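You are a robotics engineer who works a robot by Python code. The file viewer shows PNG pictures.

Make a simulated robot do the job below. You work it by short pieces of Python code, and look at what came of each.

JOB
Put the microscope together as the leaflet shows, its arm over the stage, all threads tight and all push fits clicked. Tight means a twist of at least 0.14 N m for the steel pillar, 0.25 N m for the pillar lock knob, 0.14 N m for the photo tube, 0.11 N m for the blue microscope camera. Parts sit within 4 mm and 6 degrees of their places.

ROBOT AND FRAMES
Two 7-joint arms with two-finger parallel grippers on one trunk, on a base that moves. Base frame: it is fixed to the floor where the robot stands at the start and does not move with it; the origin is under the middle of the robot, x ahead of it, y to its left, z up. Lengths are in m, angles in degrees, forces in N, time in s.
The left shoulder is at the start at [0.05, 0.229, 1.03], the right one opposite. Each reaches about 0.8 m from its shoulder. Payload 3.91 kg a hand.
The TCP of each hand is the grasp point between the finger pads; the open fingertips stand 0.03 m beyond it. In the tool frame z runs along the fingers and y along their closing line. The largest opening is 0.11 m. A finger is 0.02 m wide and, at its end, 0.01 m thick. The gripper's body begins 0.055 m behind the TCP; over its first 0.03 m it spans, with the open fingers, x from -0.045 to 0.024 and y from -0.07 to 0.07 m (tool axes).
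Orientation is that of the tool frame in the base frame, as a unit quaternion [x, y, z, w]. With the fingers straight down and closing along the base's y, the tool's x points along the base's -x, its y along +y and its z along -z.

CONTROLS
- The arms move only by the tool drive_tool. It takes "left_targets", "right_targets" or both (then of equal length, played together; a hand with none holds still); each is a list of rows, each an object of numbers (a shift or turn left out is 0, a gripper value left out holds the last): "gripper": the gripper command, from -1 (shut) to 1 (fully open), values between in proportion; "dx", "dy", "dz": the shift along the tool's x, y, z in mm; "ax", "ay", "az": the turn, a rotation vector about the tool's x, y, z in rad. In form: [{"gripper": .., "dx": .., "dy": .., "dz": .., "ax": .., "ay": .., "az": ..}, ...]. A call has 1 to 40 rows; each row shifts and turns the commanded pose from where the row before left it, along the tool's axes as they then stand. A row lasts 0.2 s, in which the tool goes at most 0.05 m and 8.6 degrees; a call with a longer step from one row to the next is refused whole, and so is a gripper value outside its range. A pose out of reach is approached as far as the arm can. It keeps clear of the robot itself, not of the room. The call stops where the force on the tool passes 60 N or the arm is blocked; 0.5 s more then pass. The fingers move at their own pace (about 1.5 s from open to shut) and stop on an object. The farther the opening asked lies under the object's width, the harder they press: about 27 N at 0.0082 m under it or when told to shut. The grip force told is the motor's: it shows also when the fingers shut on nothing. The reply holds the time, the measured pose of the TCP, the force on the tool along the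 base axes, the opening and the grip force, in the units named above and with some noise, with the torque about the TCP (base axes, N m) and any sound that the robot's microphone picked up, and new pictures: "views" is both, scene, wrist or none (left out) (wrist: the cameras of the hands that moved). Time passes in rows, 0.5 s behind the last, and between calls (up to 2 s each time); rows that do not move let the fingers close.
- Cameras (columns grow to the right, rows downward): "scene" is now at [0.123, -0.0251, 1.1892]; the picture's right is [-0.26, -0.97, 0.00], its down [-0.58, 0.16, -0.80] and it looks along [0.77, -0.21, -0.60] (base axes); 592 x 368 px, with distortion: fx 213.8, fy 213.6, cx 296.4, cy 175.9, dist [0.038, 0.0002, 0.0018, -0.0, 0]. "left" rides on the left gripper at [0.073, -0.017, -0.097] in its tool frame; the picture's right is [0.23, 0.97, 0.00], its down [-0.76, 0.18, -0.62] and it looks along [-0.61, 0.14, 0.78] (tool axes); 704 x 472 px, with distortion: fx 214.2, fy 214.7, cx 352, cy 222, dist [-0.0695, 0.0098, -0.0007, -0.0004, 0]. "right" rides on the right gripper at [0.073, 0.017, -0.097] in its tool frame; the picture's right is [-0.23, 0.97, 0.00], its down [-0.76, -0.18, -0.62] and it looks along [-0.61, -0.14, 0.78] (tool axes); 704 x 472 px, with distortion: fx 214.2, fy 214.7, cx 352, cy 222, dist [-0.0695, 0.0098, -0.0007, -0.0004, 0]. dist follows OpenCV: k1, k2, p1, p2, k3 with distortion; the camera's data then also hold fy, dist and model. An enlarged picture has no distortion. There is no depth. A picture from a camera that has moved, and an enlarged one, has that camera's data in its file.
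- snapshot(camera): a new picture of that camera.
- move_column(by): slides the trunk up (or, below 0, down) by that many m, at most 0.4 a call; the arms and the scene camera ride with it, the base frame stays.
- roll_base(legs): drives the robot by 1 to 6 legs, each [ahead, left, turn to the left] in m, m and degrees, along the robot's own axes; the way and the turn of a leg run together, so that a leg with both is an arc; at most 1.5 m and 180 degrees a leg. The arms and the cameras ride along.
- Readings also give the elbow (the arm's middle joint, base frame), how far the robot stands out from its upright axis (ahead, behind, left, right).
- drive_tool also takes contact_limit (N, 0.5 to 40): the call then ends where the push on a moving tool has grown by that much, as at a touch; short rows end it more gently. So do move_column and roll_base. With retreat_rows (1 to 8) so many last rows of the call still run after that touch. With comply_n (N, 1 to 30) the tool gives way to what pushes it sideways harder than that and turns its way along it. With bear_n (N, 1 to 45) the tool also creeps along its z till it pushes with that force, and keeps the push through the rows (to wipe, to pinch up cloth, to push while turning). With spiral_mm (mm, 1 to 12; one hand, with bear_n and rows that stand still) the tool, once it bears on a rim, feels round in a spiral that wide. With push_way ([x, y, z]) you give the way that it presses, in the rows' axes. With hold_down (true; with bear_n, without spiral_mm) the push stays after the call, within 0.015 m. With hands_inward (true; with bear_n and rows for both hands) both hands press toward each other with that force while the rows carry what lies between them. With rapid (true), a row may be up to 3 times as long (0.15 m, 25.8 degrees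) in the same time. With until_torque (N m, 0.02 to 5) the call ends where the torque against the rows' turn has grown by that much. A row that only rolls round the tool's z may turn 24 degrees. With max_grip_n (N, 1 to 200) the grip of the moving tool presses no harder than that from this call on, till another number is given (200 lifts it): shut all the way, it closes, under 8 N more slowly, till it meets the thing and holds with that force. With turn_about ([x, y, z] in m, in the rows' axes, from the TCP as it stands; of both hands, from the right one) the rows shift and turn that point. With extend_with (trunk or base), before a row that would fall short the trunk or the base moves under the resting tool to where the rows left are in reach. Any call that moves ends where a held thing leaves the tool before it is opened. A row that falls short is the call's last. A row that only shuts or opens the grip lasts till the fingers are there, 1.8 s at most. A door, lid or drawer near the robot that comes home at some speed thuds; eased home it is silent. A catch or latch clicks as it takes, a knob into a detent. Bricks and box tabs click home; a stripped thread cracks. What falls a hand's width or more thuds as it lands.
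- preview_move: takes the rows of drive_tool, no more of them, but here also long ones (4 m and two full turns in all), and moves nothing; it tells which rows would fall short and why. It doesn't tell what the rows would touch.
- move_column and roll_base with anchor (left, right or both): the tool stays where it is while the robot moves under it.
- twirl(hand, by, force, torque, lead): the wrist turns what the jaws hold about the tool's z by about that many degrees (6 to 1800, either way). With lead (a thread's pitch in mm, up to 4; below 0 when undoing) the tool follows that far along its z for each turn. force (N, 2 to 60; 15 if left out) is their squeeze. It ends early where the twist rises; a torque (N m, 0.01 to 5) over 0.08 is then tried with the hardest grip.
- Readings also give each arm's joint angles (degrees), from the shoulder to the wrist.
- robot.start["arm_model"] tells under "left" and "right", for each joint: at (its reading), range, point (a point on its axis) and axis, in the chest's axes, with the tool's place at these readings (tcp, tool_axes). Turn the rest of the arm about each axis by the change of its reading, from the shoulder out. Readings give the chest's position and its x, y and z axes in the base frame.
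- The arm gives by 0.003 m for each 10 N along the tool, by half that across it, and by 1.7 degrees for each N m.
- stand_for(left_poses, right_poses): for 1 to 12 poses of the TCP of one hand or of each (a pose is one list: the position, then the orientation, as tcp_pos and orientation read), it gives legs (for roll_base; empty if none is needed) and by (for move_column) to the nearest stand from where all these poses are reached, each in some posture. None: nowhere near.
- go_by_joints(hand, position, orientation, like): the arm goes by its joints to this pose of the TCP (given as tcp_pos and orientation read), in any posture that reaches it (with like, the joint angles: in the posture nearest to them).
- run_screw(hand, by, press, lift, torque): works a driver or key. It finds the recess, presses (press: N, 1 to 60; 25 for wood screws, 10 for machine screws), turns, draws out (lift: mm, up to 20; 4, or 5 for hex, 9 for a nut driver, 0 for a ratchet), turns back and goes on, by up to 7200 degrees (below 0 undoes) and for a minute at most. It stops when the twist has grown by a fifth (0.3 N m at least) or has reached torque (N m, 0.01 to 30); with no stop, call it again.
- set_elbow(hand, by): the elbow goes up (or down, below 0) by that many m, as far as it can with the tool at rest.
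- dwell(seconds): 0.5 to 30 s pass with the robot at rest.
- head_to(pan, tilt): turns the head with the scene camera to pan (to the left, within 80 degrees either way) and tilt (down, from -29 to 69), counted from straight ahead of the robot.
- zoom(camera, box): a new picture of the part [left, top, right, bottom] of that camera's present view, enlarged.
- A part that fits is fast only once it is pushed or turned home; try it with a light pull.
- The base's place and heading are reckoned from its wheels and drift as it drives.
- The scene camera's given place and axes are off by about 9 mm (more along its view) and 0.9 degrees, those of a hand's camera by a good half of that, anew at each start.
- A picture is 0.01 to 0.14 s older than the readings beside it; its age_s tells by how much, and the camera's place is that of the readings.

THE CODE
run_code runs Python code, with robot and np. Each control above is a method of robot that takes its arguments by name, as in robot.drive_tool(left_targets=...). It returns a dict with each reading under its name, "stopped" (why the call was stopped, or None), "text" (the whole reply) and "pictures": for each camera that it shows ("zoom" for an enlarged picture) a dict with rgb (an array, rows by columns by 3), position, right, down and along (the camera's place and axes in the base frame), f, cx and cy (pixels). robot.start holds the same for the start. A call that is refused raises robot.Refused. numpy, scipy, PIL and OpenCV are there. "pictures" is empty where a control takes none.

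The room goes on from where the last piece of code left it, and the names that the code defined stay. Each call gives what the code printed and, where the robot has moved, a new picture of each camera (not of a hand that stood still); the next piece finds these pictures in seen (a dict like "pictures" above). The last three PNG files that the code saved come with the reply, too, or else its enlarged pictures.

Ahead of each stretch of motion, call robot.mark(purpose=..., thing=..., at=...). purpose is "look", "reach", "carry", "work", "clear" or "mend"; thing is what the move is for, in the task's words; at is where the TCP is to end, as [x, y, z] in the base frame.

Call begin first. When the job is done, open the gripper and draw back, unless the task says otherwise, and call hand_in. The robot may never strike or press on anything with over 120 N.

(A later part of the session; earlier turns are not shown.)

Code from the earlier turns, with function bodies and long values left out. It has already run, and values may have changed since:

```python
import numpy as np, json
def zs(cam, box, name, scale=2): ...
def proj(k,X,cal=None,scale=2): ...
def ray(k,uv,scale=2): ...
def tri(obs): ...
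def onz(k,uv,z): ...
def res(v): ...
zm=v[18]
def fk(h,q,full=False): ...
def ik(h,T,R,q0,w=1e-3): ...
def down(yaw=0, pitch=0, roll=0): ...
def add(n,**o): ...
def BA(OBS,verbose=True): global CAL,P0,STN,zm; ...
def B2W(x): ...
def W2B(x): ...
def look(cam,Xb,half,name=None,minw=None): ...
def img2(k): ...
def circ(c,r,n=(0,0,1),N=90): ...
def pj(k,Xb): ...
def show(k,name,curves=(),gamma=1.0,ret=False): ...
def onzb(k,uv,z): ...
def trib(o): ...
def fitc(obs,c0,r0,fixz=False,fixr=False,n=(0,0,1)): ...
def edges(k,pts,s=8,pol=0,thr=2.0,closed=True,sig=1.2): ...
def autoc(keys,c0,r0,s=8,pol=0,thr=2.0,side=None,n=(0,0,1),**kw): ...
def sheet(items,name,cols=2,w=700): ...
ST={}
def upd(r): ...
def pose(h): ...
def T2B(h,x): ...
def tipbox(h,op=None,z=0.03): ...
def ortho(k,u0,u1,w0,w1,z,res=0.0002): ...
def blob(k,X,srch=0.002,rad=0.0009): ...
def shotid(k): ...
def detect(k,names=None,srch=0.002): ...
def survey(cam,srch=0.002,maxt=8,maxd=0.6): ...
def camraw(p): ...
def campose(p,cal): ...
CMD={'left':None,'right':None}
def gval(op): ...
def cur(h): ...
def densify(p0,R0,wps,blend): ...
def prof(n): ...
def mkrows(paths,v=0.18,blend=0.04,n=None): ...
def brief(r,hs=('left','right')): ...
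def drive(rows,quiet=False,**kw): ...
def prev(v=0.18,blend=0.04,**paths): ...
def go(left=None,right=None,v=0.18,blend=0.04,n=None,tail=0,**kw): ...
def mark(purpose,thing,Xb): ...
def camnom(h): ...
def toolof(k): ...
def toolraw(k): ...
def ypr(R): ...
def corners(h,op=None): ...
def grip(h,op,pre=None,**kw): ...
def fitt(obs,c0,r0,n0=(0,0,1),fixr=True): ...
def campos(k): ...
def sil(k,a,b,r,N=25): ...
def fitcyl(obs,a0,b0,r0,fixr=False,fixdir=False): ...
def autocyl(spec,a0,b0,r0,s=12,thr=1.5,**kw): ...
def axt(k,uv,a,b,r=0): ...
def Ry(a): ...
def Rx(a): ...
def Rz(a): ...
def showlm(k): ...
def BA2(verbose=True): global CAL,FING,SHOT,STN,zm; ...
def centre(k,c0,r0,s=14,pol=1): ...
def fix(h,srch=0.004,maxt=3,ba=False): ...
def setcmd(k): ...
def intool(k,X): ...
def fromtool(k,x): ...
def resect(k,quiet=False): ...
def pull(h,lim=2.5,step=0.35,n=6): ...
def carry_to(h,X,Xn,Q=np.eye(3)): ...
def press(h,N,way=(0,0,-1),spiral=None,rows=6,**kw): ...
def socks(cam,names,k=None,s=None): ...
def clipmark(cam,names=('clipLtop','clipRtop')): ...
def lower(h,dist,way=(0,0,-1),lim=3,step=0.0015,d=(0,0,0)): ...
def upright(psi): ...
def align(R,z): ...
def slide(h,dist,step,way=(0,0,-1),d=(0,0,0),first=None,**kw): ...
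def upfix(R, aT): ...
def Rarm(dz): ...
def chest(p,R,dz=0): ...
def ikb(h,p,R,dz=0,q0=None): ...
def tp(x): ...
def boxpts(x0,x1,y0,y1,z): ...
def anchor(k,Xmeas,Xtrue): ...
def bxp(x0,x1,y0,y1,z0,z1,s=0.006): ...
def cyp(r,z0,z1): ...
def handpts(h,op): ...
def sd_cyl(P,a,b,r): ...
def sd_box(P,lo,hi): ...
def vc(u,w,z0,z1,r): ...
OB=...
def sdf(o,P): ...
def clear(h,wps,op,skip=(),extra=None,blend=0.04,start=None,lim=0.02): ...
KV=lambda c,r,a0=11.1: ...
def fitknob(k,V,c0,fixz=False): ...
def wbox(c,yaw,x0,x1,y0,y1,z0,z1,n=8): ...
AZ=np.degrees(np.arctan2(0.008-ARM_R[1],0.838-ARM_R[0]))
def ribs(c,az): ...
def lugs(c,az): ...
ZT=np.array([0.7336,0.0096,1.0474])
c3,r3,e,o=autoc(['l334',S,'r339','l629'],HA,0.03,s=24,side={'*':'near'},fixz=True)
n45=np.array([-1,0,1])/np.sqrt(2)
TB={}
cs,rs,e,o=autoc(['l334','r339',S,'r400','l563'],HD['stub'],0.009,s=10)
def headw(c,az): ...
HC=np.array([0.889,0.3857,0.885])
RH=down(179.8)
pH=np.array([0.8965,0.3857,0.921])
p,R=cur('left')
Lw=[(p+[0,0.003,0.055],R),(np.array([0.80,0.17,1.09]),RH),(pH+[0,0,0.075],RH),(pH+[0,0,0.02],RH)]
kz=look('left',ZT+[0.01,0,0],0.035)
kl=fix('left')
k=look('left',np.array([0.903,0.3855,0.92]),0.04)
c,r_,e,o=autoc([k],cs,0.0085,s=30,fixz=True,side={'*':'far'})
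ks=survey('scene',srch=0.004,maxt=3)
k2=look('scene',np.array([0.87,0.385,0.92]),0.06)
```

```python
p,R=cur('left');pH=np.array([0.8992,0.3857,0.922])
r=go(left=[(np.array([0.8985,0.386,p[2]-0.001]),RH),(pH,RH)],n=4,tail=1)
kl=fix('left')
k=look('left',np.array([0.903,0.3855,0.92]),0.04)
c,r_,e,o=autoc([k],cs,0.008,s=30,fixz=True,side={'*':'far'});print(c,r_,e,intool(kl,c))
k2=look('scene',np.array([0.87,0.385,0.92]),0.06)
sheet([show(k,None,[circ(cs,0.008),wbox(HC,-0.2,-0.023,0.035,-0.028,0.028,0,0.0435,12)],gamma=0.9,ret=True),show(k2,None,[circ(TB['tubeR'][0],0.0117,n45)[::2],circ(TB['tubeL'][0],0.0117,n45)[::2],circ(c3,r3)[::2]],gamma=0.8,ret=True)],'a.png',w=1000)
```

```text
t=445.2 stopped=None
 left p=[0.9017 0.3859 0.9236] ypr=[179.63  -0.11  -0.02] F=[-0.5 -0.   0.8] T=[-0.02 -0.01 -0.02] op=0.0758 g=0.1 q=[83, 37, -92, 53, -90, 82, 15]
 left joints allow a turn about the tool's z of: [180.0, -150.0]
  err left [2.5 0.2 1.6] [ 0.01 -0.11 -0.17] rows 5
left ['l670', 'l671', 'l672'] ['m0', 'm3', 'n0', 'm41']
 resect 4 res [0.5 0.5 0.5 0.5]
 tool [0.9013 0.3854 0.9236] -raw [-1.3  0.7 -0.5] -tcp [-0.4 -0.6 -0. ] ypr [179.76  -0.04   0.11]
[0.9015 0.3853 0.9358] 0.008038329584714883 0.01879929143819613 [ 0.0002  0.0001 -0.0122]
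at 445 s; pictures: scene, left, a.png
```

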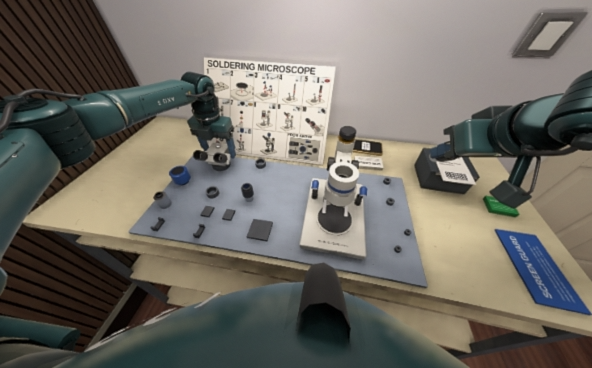

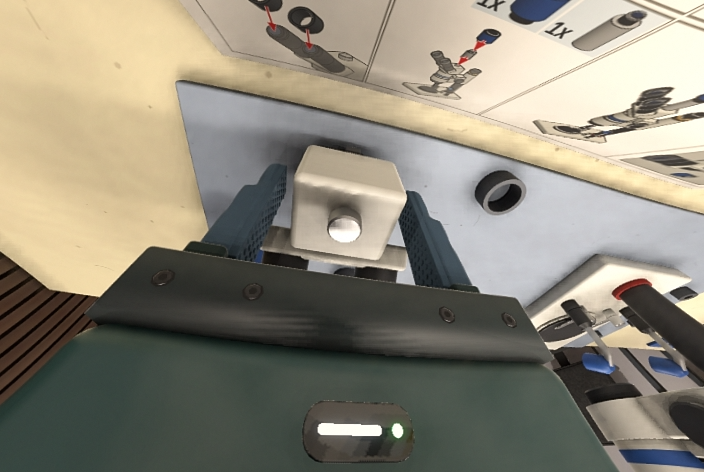

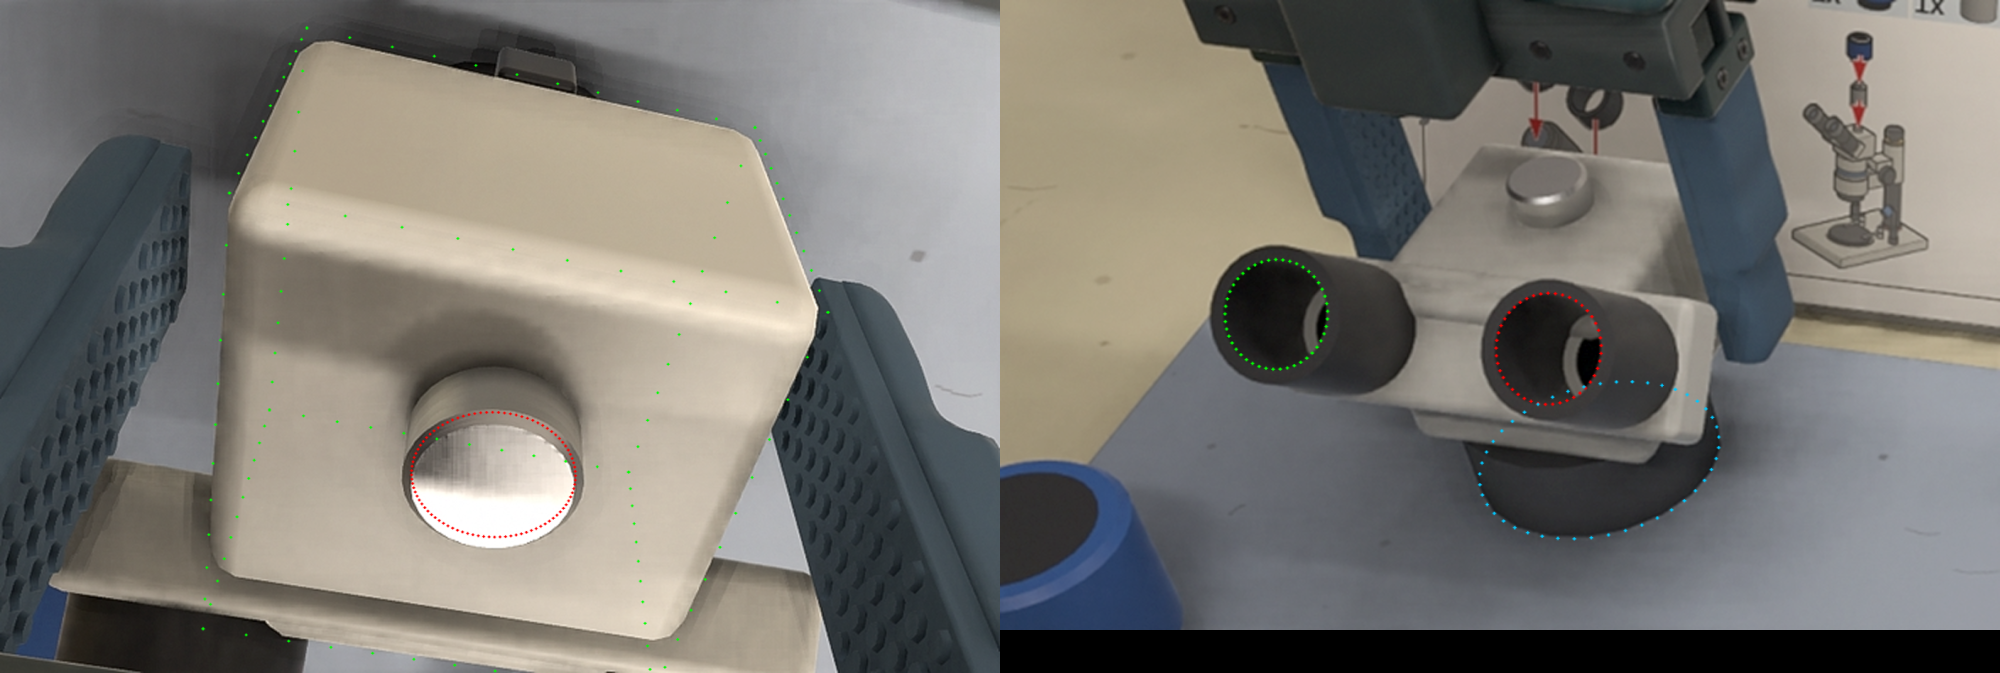

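```python
r=grip('left',0.0,max_grip_n=200)
kl=fix('left')
k=look('left',np.array([0.903,0.3855,0.92]),0.04)
c,r_,e,o=autoc([k],c,0.008,s=20,fixz=True,side={'*':'far'});print(c,r_,e,intool(kl,c));stubT=intool(kl,c)
hdT=intool(kl,np.array([0.8885,0.3855,0.885]));R0=toolof(kl)[1];hdA=R0.T@np.array([0,0,1.]);print(hdT)
RH2=down(179.8+AZ+0.2);ph=ZT+[0,0,0.024+0.005]-RH2@hdT
p,R=cur('left');Lw=[(p+[0,0,0.085],R),(np.array([0.79,0.19,1.115]),R),(ph+[0,0.008,0.012],RH2),(ph,RH2)]
HP_=np.vstack([bxp(-.036,.023,-.028,.028,-.005,.039),bxp(-.054,-.018,-.048,.048,-.012,.025),bxp(-.072,-.045,-.046,.046,-.032,0.0),cyp(0.018,0.039,0.062)+[-0.0125,0,0],bxp(.017,.024,-.005,.005,.039,.05)])
sk=('head','hplate','tubeR','tubeL')
prev(left=Lw);clear('left',Lw,0.056,skip=sk,extra=HP_)
```

```text
t=446.3 stopped=None
 left p=[0.9028 0.3862 0.9226] ypr=[179.76  -0.1   -0.13] F=[0.2 0.4 0.4] T=[-0.08 -0.04 -0.03] op=0.058 g=26.9 q=[83, 37, -92, 53, -90, 82, 15]
 left_mean force: [0.31, -0.5, 0.05] | right_mean force: [0.18, -0.06, -0.88] | left joints allow a turn about the tool's z of: [180.0, -150.0]
left ['l675', 'l676', 'l677'] ['m0', 'm3', 'n5', 'n0', 'm41']
 drop m3
 resect 4 res [0.3 0.5 0.7 0.8]
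 tool [0.9022 0.3856 0.924 ] -raw [0.1 0.5 0.1] -tcp [-0.6 -0.6  1.4] ypr [179.74  -0.08   0.  ]
[0.9013 0.3855 0.9358] 0.008094353112131998 0.014003455640452833 [-0.0009  0.0001 -0.0118]
[-0.0138  0.0001  0.039 ]
18 every row is in reach
 clear: held-mat -0.2@0.00, held-zoomM 6.0@1.00
at 446 s; pictures: scene, left, 1245_zoom.png, 1246_zoom.png, 1248_zoom.png
```

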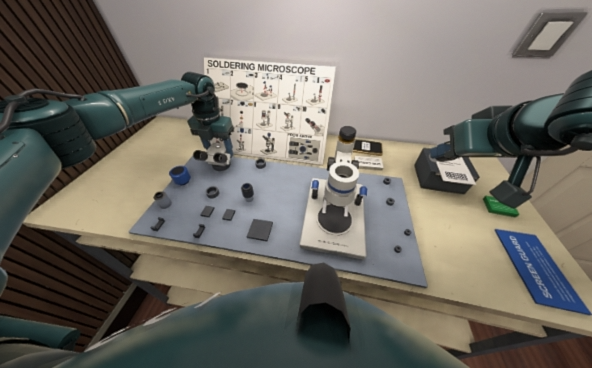

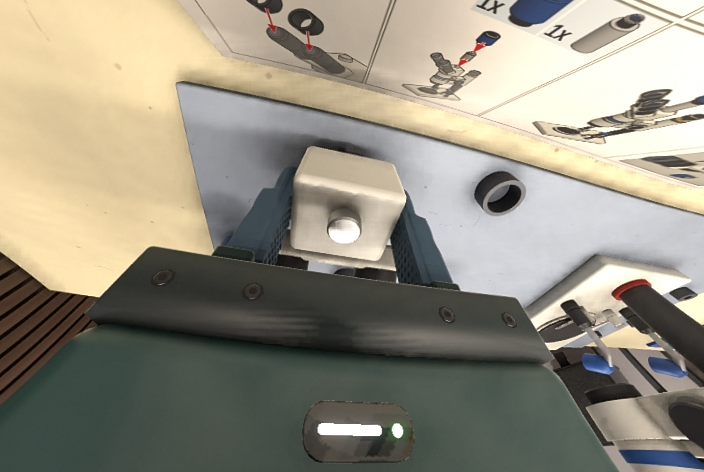

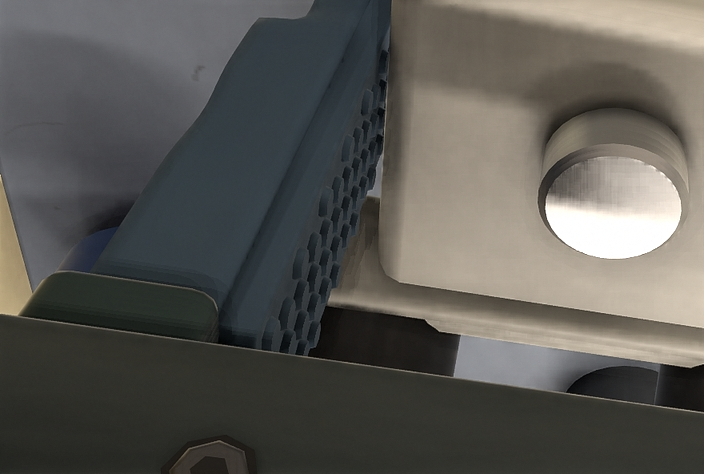

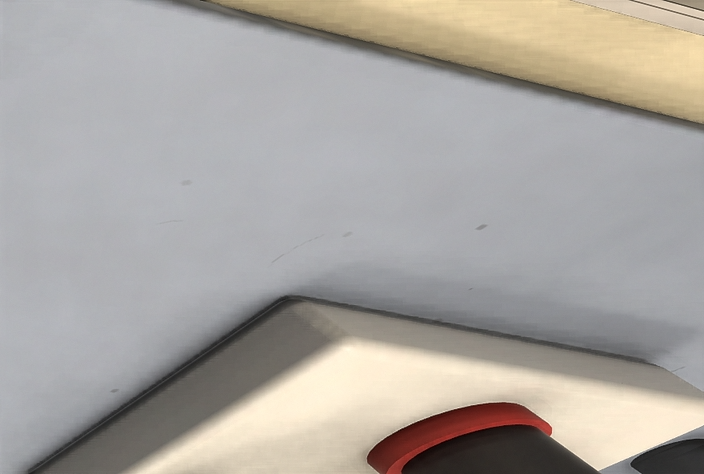

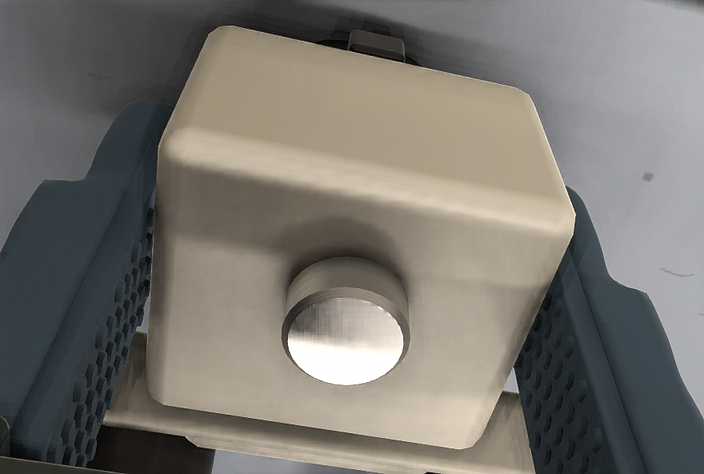

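```python
ph=ph+[0,0,0.002];Lw[2]=(ph+[0,0.008,0.012],RH2);Lw[3]=(ph,RH2)
mark('carry','head',ph-[0,0,0.031])
r=go(left=Lw,v=0.2)
for n in sk: OB.pop(n)
OB['holder']=vc(0.889,0.3857,zm,0.885,0.028)
kl=fix('left');kr=fix('right');ks=survey('scene',srch=0.004,maxt=3);resect(ks[0])
hc=fromtool(kl,hdT);print(hc,(hc-ZT)*1000)
KP=[look('right',hc+[0.005,0,-0.015],0.035),look('scene',hc+[0,0,-0.01],0.05),look('left',hc+[0.035,0,-0.015],0.025)]
for k,nm in zip(KP,('a.png','b.png','c.png')): show(k,nm,[circ(hc,0.0175)[::2],circ(hc-[0,0,0.02],0.0175)[::2],circ(ZT,0.0181)[::2],lugs(ZT,-1.08)],gamma=0.7)
```

```text
t=450.0 stopped=None
 left p=[0.7478 0.0083 1.1162] ypr=[179.17   0.14  -0.21] F=[ 0.9  0.  -3. ] T=[ 0.03 -0.08  0.  ] op=0.058 g=27.1 q=[104, 7, -87, 82, -76, 96, 75]
 left joints allow a turn about the tool's z of: [240.0, -100.0]
  err left [ 0.5 -1.2 -1.2] [0.21 0.14 0.13] rows 16
left ['l679', 'l680', 'l681'] ['m23', 'm24', 'm30', 'n2', 'm28', 'n1', 'm1', 'm15', 'm40']
 drop n1
 resect 8 res [0.4 0.3 0.3 0.2 0.2 0.1 0.2 0.3]
 tool [0.7478 0.0087 1.1159] -raw [-0.5 -0.5 -0.6] -tcp [-0.1  0.4 -0.3] ypr [179.3    0.    -0.18]
right ['r682', 'r683'] ['m1', 'm15', 'n3', 'm40']
 resect 4 res [0.4 0.2 0.2 0.1]
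 tool [ 0.7812 -0.1813  1.0895] -raw [ 1.2 -0.6  0.6] -tcp [ 0.5 -0.7 -0.2] ypr [10.11 39.81 -0.09]
scene ['s684', 's685'] ['m23', 'm24', 'm30', 'm31', 'n2', 'm28', 'm32']
 resect 7 res [0.1 0.1 0.2 0.2 0.  0.2 0.1]
[0.734  0.0088 1.0769] [ 0.3861 -0.7984 29.5197]
at 450 s; pictures: scene, left, a.png, b.png, c.png
```

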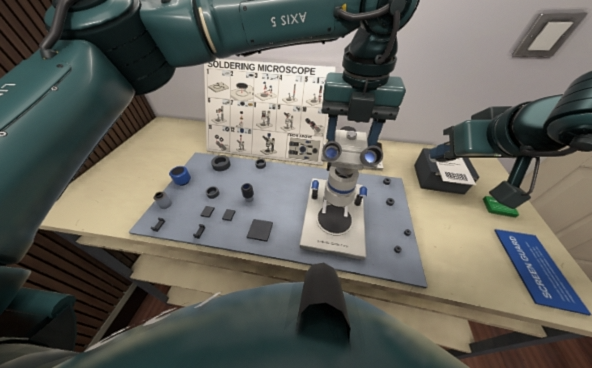

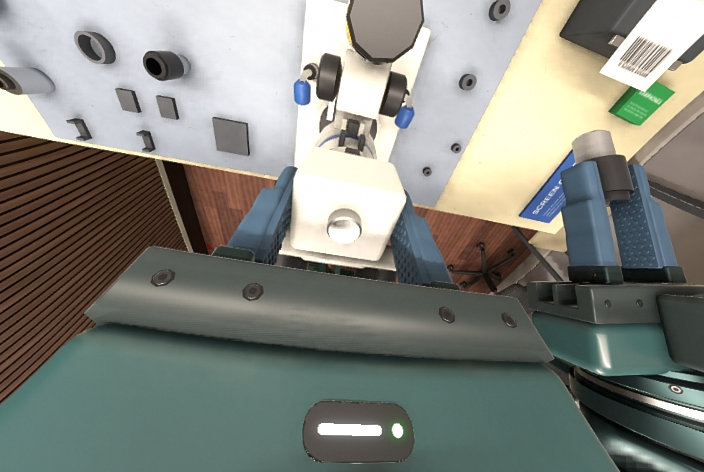

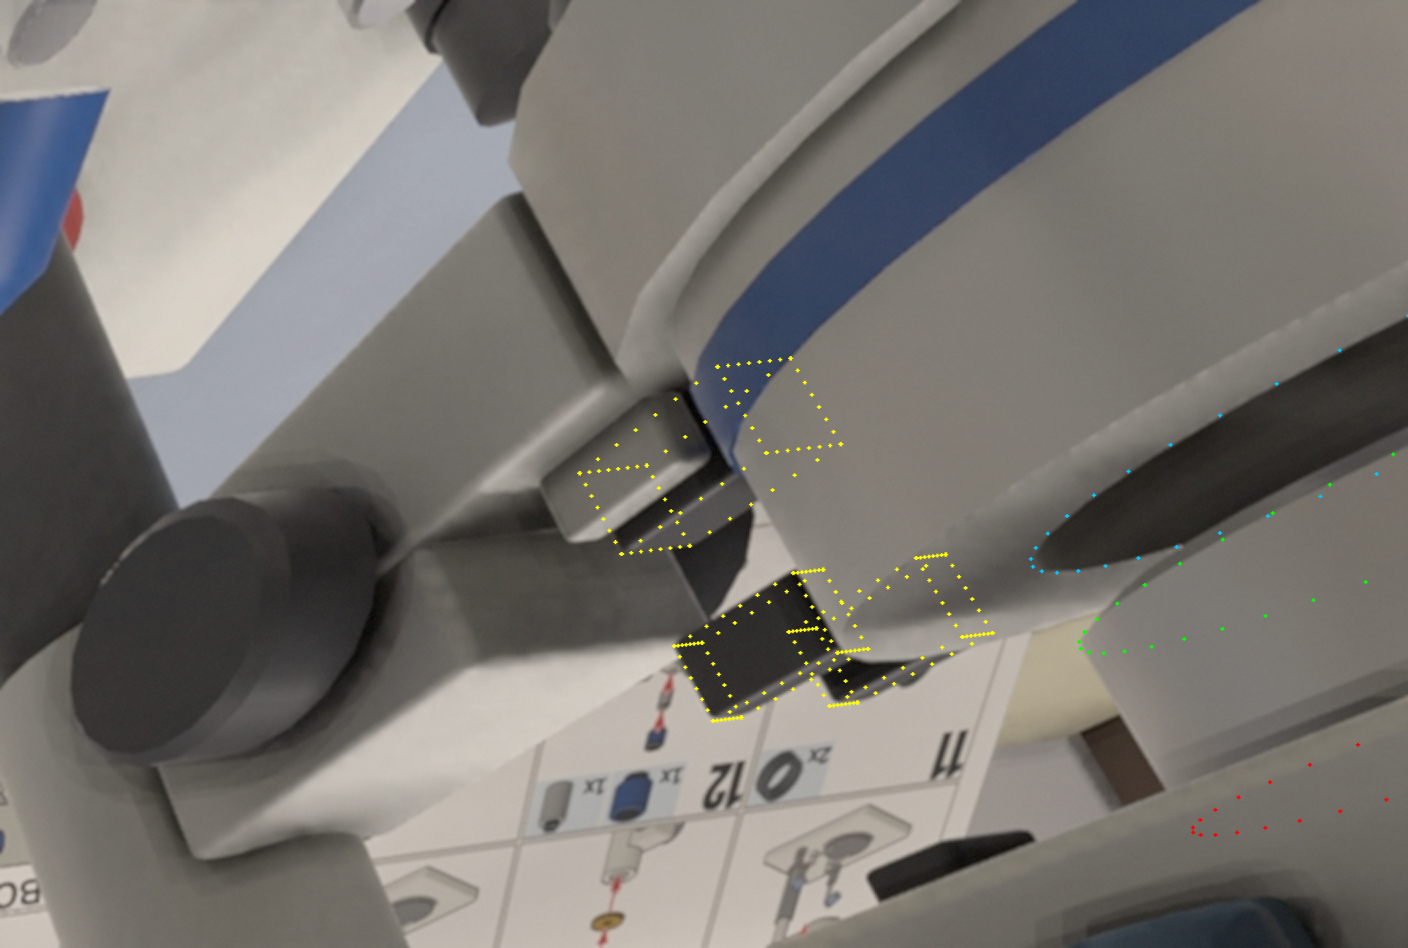

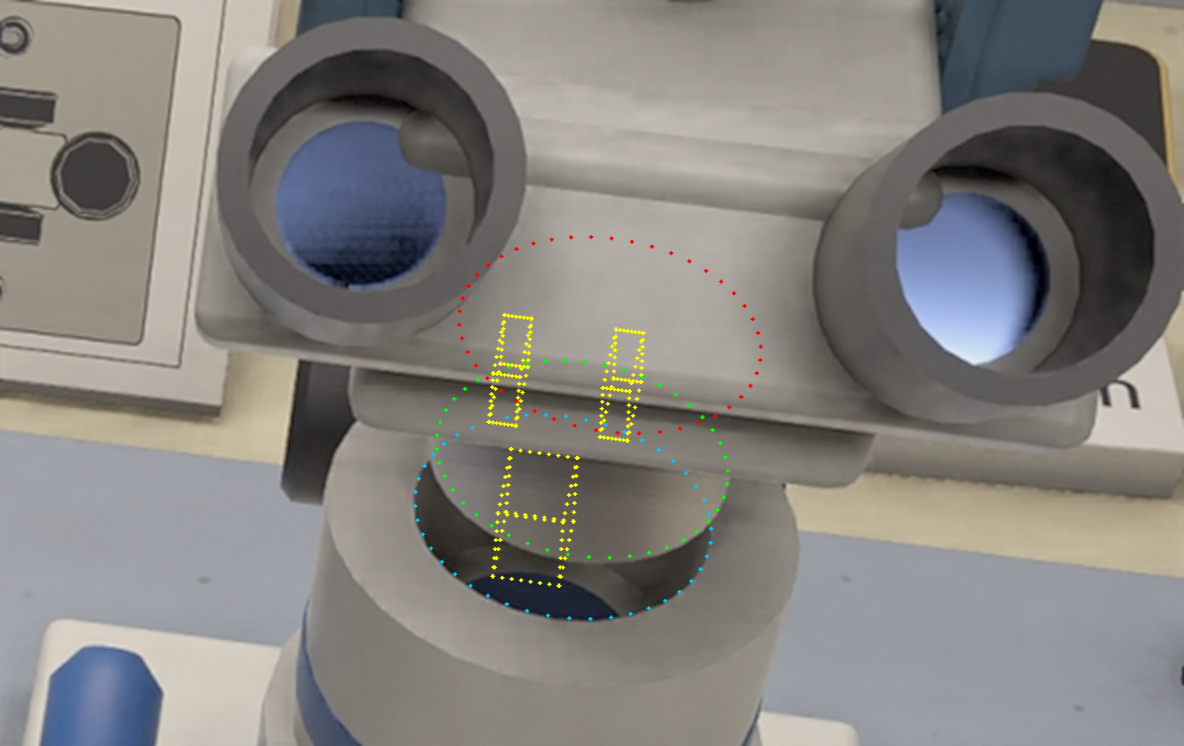

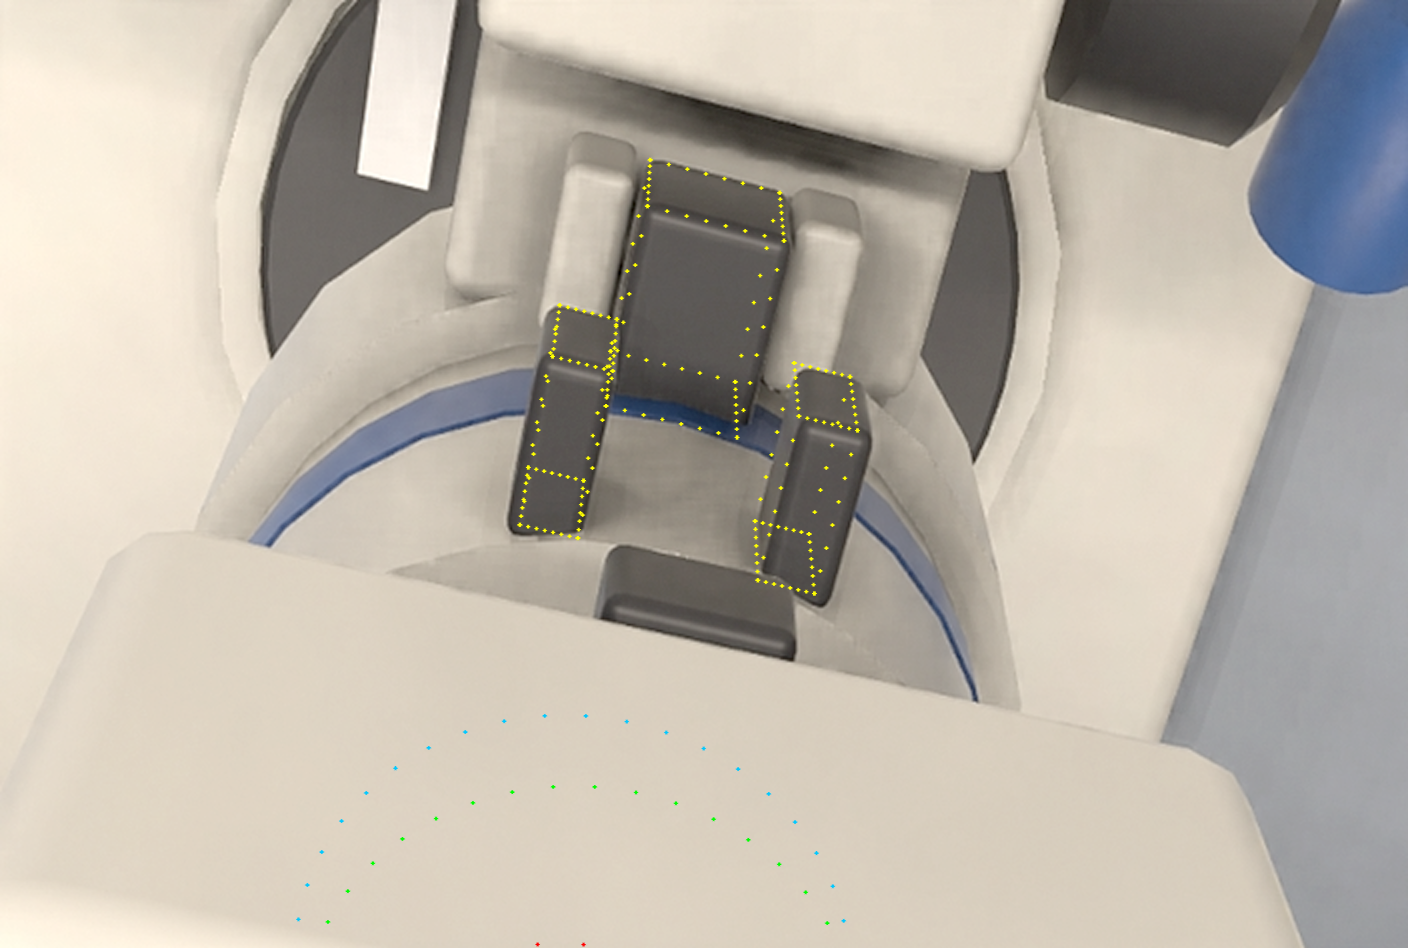

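```python
k1=look('right',hc+[0,-0.01,-0.022],0.02)
cb,rb,e,o=autoc([KP[1],KP[0],k1],hc-[0,0,0.02],0.0177,s=10,side={'*':'near'});print('spigot',cb,rb,e,(cb-ZT)*1000)
cz,rz,e,o=autoc([KP[1],KP[0],k1,kz],ZT,0.0181,s=8,side={'*':'near'},fixr=True);print('bore',cz,e)
d=((cz+ZT)/2-(cb+hc)/2)*[1,1,0];print(d*1000)
p,R=cur('left');pn,Rn=carry_to('left',hc,hc+d,upfix(R,hdA)@R.T)
rows=mkrows({'left':[(pn,Rn)]},n=1)[0]['left']
for s in [3]*2+[2]*14:
    a=Rn.T@np.array([0,0,-float(s)]);rows.append(dict(dx=float(a[0]),dy=float(a[1]),dz=float(a[2])))
r=drive({'left':rows},comply_n=1.5,contact_limit=6)
kl=fix('left');hc=fromtool(kl,hdT);print(hc,(hc-ZT)*1000)
KP=[look('right',hc+[0.005,-0.01,0],0.025),look('scene',hc+[0,0,0.0],0.05),look('left',hc+[0.035,0,-0.005],0.02)]
sheet([show(k,None,[circ(ZT,0.029)[::2]],gamma=0.7,ret=True) for k in KP],'a.png',w=900)
```

```text
spigot [0.7336 0.0093 1.0568] 0.017989567663686496 0.05786939269546901 [-0.0359 -0.3128  9.4391]
bore [0.7333 0.0098 1.0474] 0.08795239649196558
[-0.3262  0.656  -0.    ]
t=453.2 stopped=stopped in row 14 (left hand): the force on the tool changed by as much as was asked; the commanded pose now lies on the row's line, as far along as the tool got
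 left p=[0.7486 0.0102 1.0941] ypr=[179.17   0.03  -0.23] F=[ 0.1 -0.6 -3.1] T=[ 0.03 -0.1   0.  ] op=0.058 g=26.9 q=[102, 8, -89, 84, -78, 94, 76]
 left joints allow a turn about the tool's z of: [240.0, -100.0] | stopped in row 14 (left hand): the force on the tool changed by as much as was asked; the commanded pose now lies on the row's line, as far along as the tool got
left ['l690', 'l691', 'l692'] ['m23', 'm24', 'm30', 'n2', 'm28', 'm1', 'm15', 'm40']
 resect 8 res [0.4 0.4 0.2 0.4 0.4 0.1 0.  0.1]
 tool [0.7471 0.0092 1.0945] -raw [-1.4 -0.4 -0.3] -tcp [-1.4 -1.1  0.4] ypr [179.29  -0.12  -0.18]
[0.7334 0.0093 1.0555] [-0.1718 -0.2676  8.0546]
at 453 s; pictures: scene, left, a.png
```

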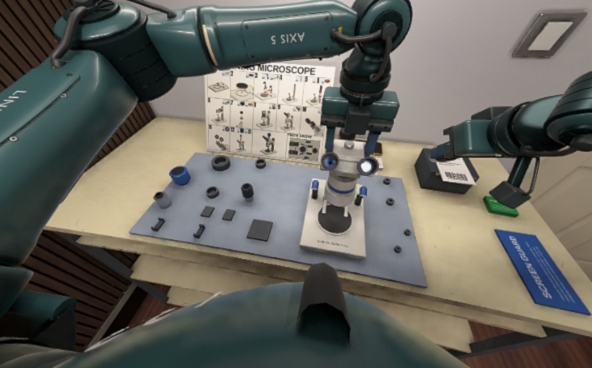

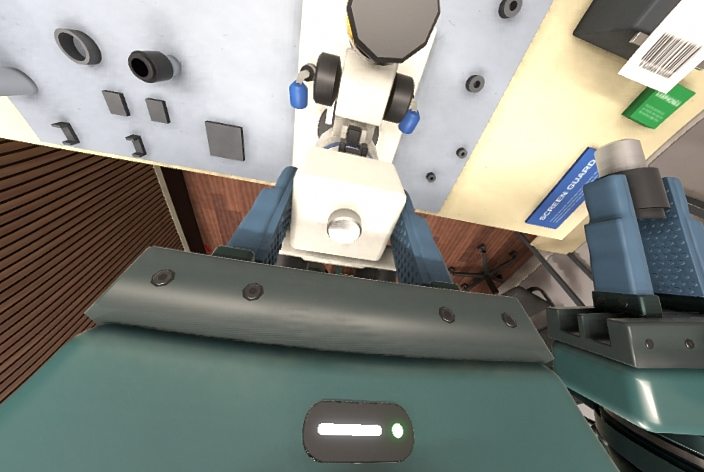

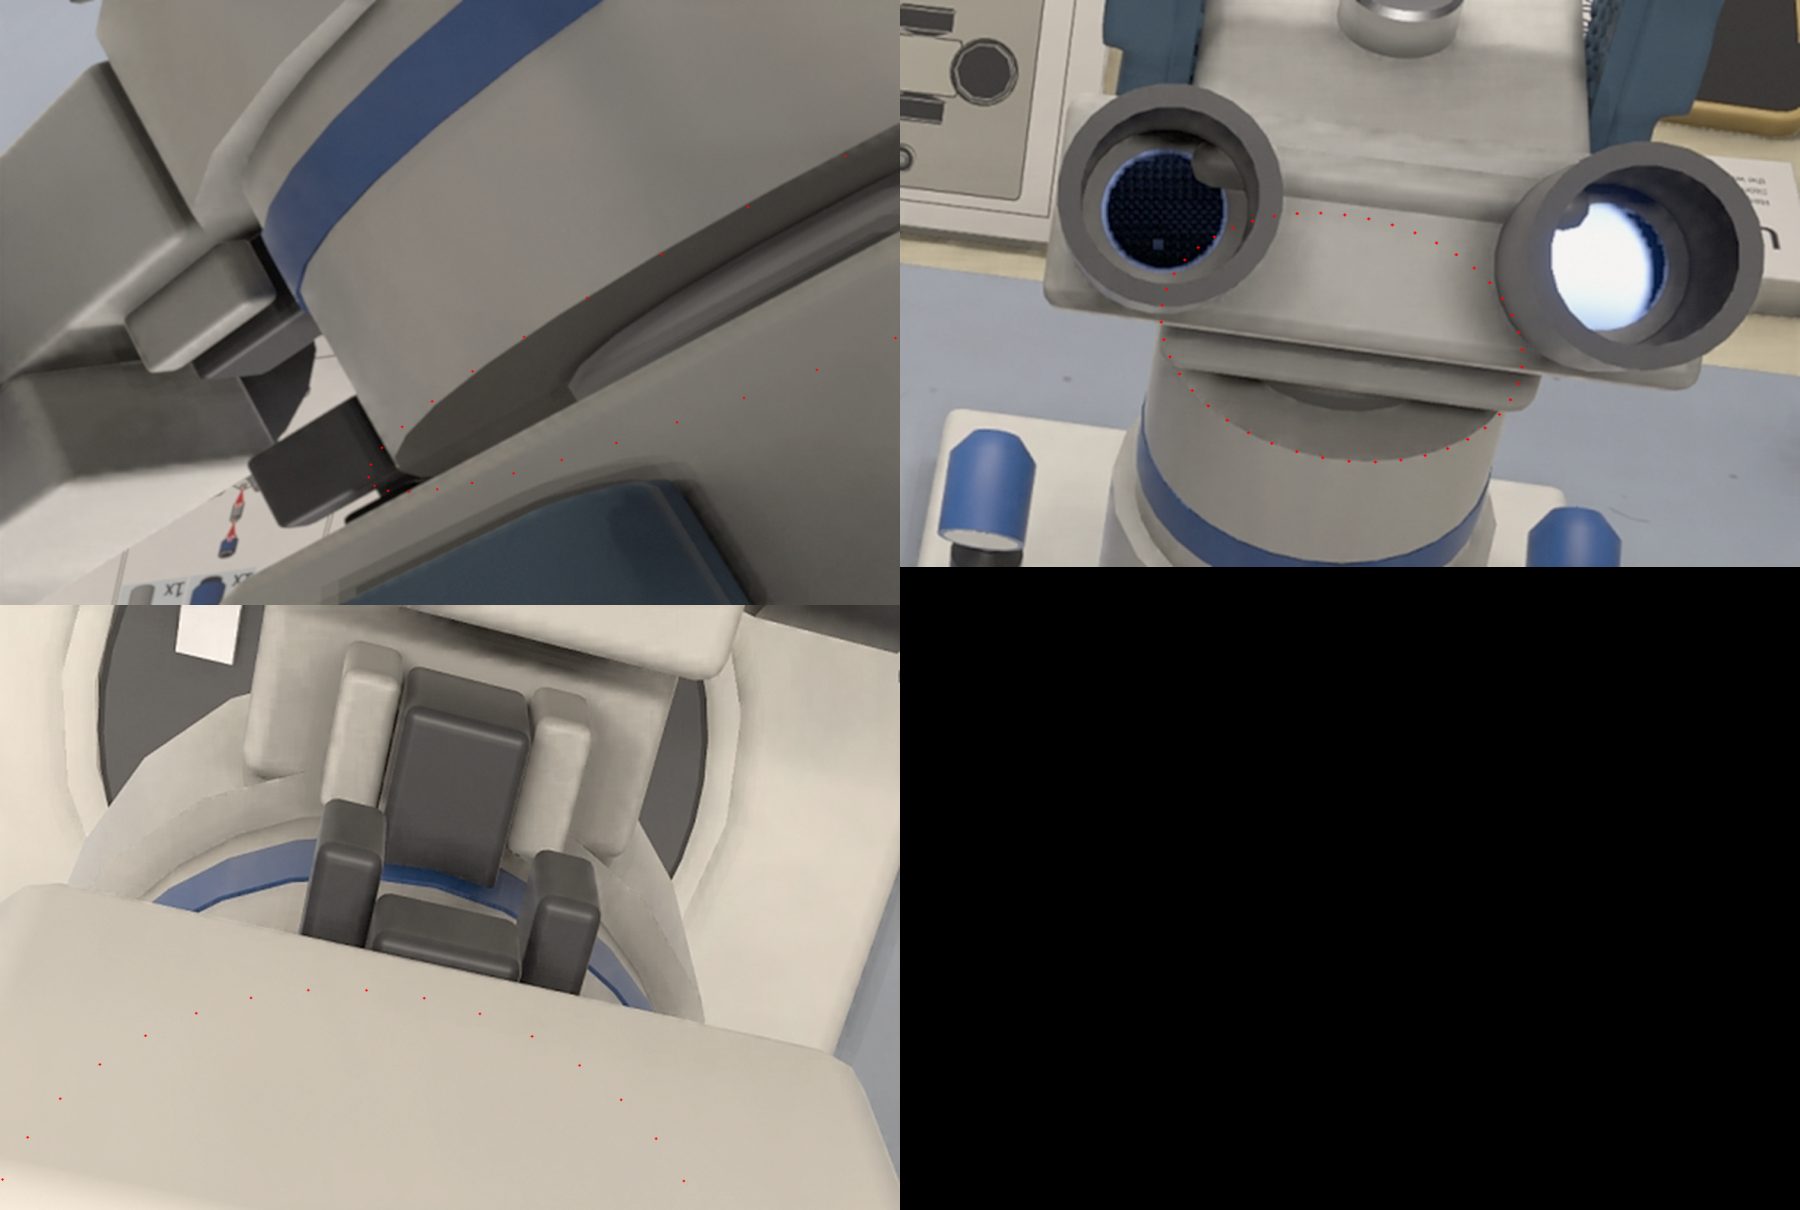

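```python
mark('work','head',pose('left')[0]-[0,0,0.008])
a=np.radians(0.25)
rows=[dict(az=float(a),dy=float(0.0138*a*1000),dz=0.3)]*2+[dict(dz=0.5)]*6
r=drive({'left':rows},bear_n=6,comply_n=1.5)
kl=fix('left');hc=fromtool(kl,hdT);print(hc,(hc-ZT)*1000)
KP=[look('right',hc+[0.005,-0.01,0],0.025),look('scene',hc+[0,0,0.0],0.05),look('left',hc+[0.035,0,-0.005],0.02)]
sheet([show(k,None,gamma=0.7,ret=True) for k in KP],'a.png',w=900)
```

```text
t=454.9 stopped=None
 left p=[0.7479 0.009  1.0879] ypr=[178.7   -0.11  -0.02] F=[-0.5  1.4  3.7] T=[-0.   -0.03 -0.03] op=0.058 g=27.9 q=[102, 8, -89, 84, -79, 94, 75]
 left joints allow a turn about the tool's z of: [240.0, -100.0]
left ['l696', 'l697', 'l698'] ['m23', 'm24', 'm30', 'n2', 'm28', 'm15', 'm40']
 resect 7 res [0.4 0.4 0.3 0.3 0.1 0.  0.2]
 tool [0.7476 0.0094 1.0868] -raw [-1.6  2.1 -0.4] -tcp [-0.2  0.4 -1.1] ypr [178.77  -0.2    0.05]
[0.734  0.0096 1.0478] [ 0.3752 -0.0438  0.3533]
at 455 s; pictures: scene, left, a.png
```

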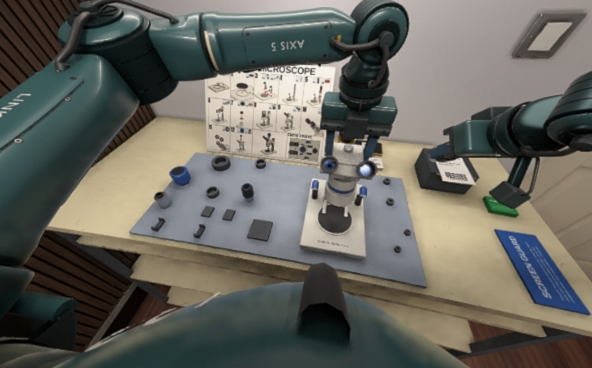

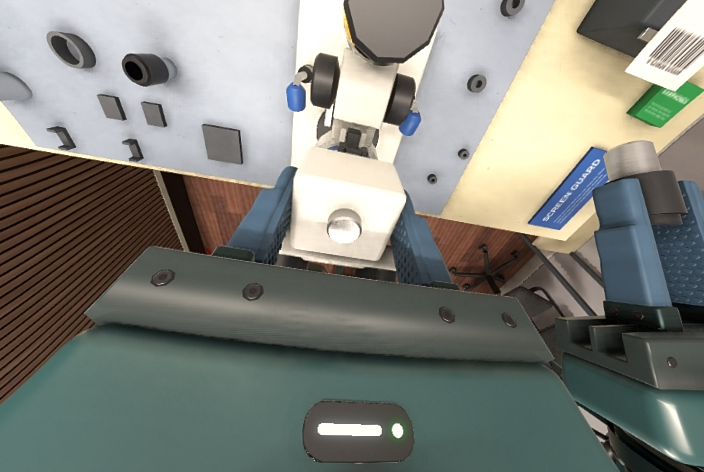

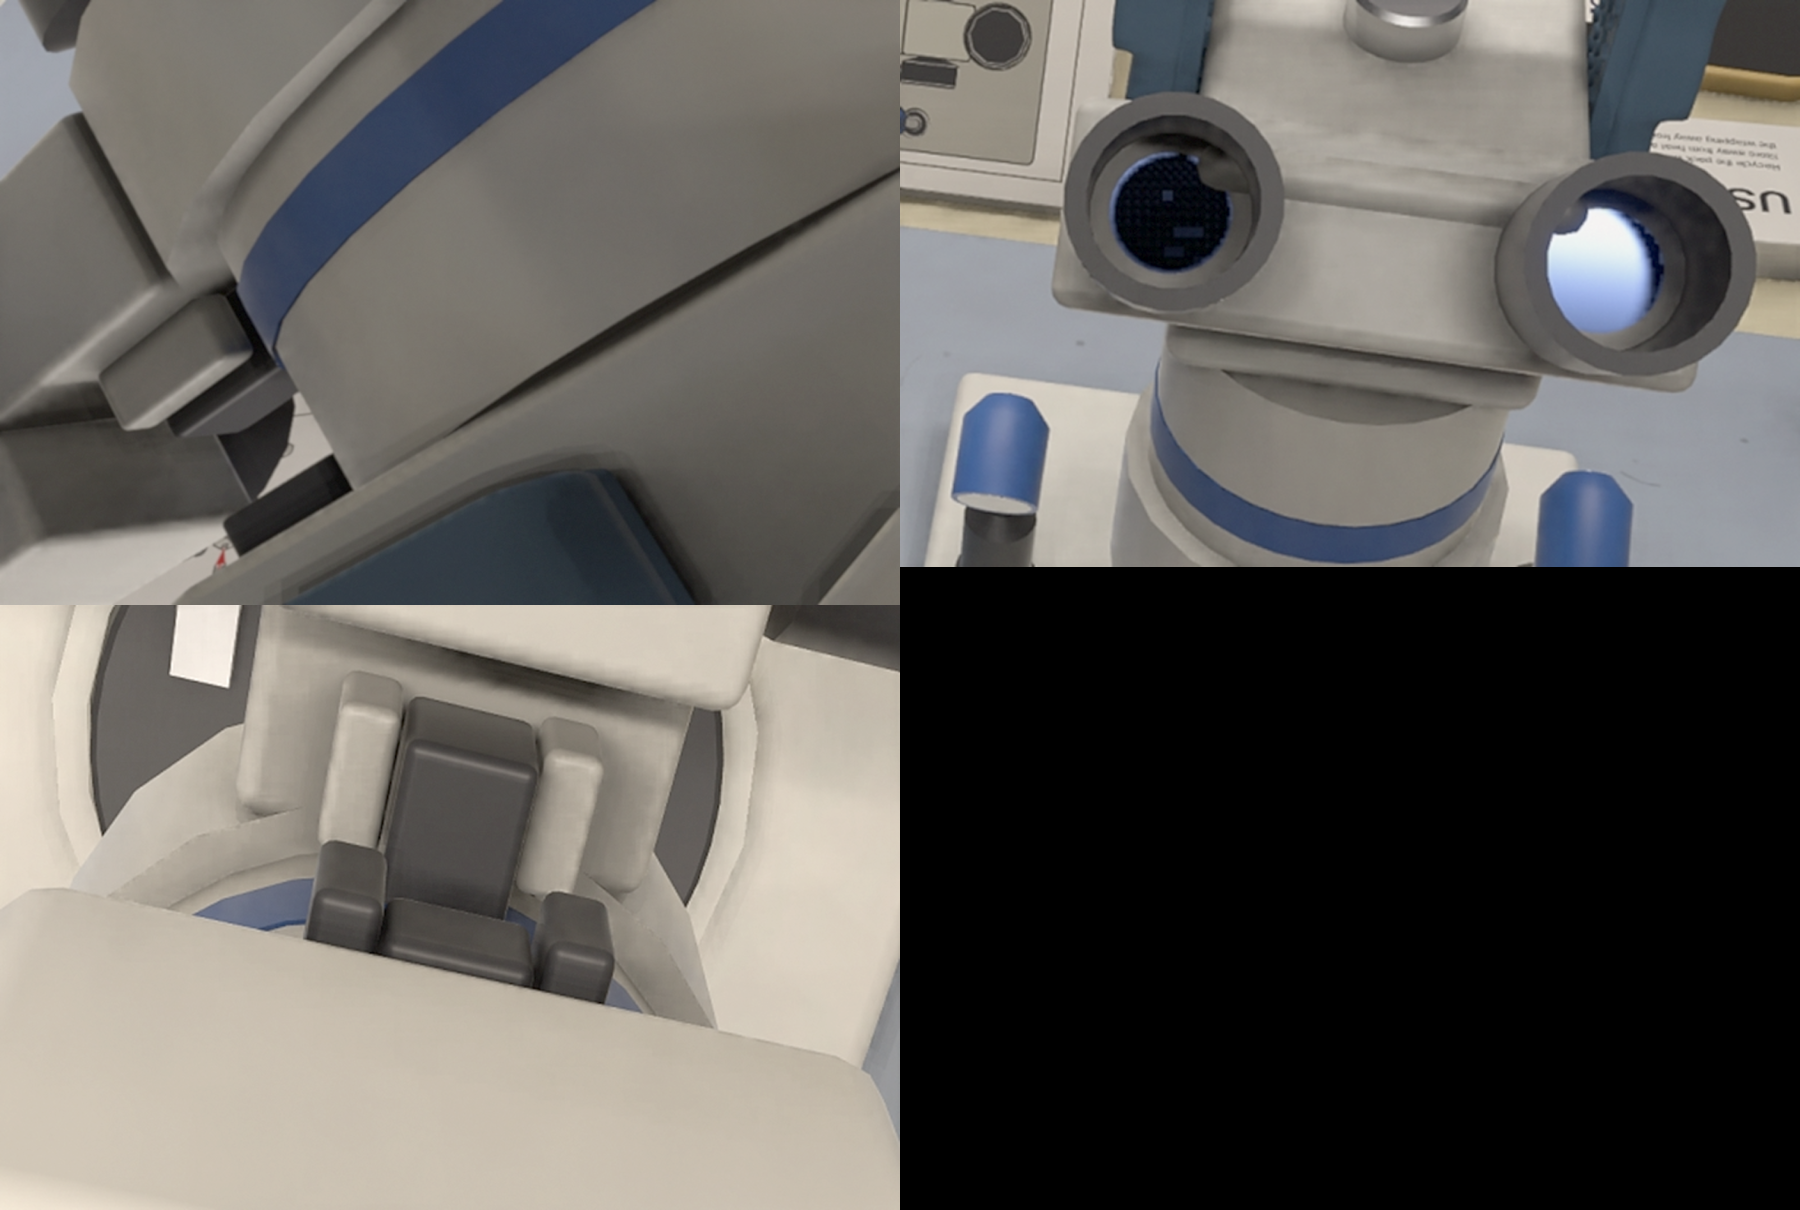

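```python
r=press('left',20,rows=9)
kl=fix('left');hc=fromtool(kl,hdT);print(hc,(hc-ZT)*1000)
k=look('left',fromtool(kl,stubT),0.03);c,r_,e,o=autoc([k],fromtool(kl,stubT),0.0081,s=20,fixr=True,side={'*':'far'});print(c,r_,e,intool(kl,c))
k1=look('right',hc+[0.0,-0.028,0],0.015);show(k1,'a.png',gamma=0.6)
```

```text
t=456.9 stopped=None
 left p=[0.7476 0.0088 1.0877] ypr=[178.82  -0.23  -0.03] F=[-0.5  1.1 17.7] T=[0.08 0.05 0.01] op=0.058 g=27.1 q=[102, 8, -89, 84, -79, 94, 75]
 left_mean force: [-0.03, 1.35, 14.93] | right_mean force: [0.0, -0.14, -0.69] | left joints allow a turn about the tool's z of: [240.0, -100.0]
left ['l702', 'l703', 'l704'] ['m23', 'm24', 'm30', 'n2', 'm28', 'm15', 'm40']
 resect 7 res [0.2 0.2 0.2 0.1 0.1 0.2 0.4]
 tool [0.747  0.0091 1.0866] -raw [-0.3  0.1 -0.5] -tcp [-0.6  0.3 -1.1] ypr [178.88  -0.42   0.01]
[0.7335 0.0093 1.0475] [-0.1367 -0.3366  0.0525]
[0.7461 0.0091 1.0983] 0.008099999874167652 0.014815356748884886 [-0.0008  0.0001 -0.0118]
at 457 s; pictures: scene, a.png
```

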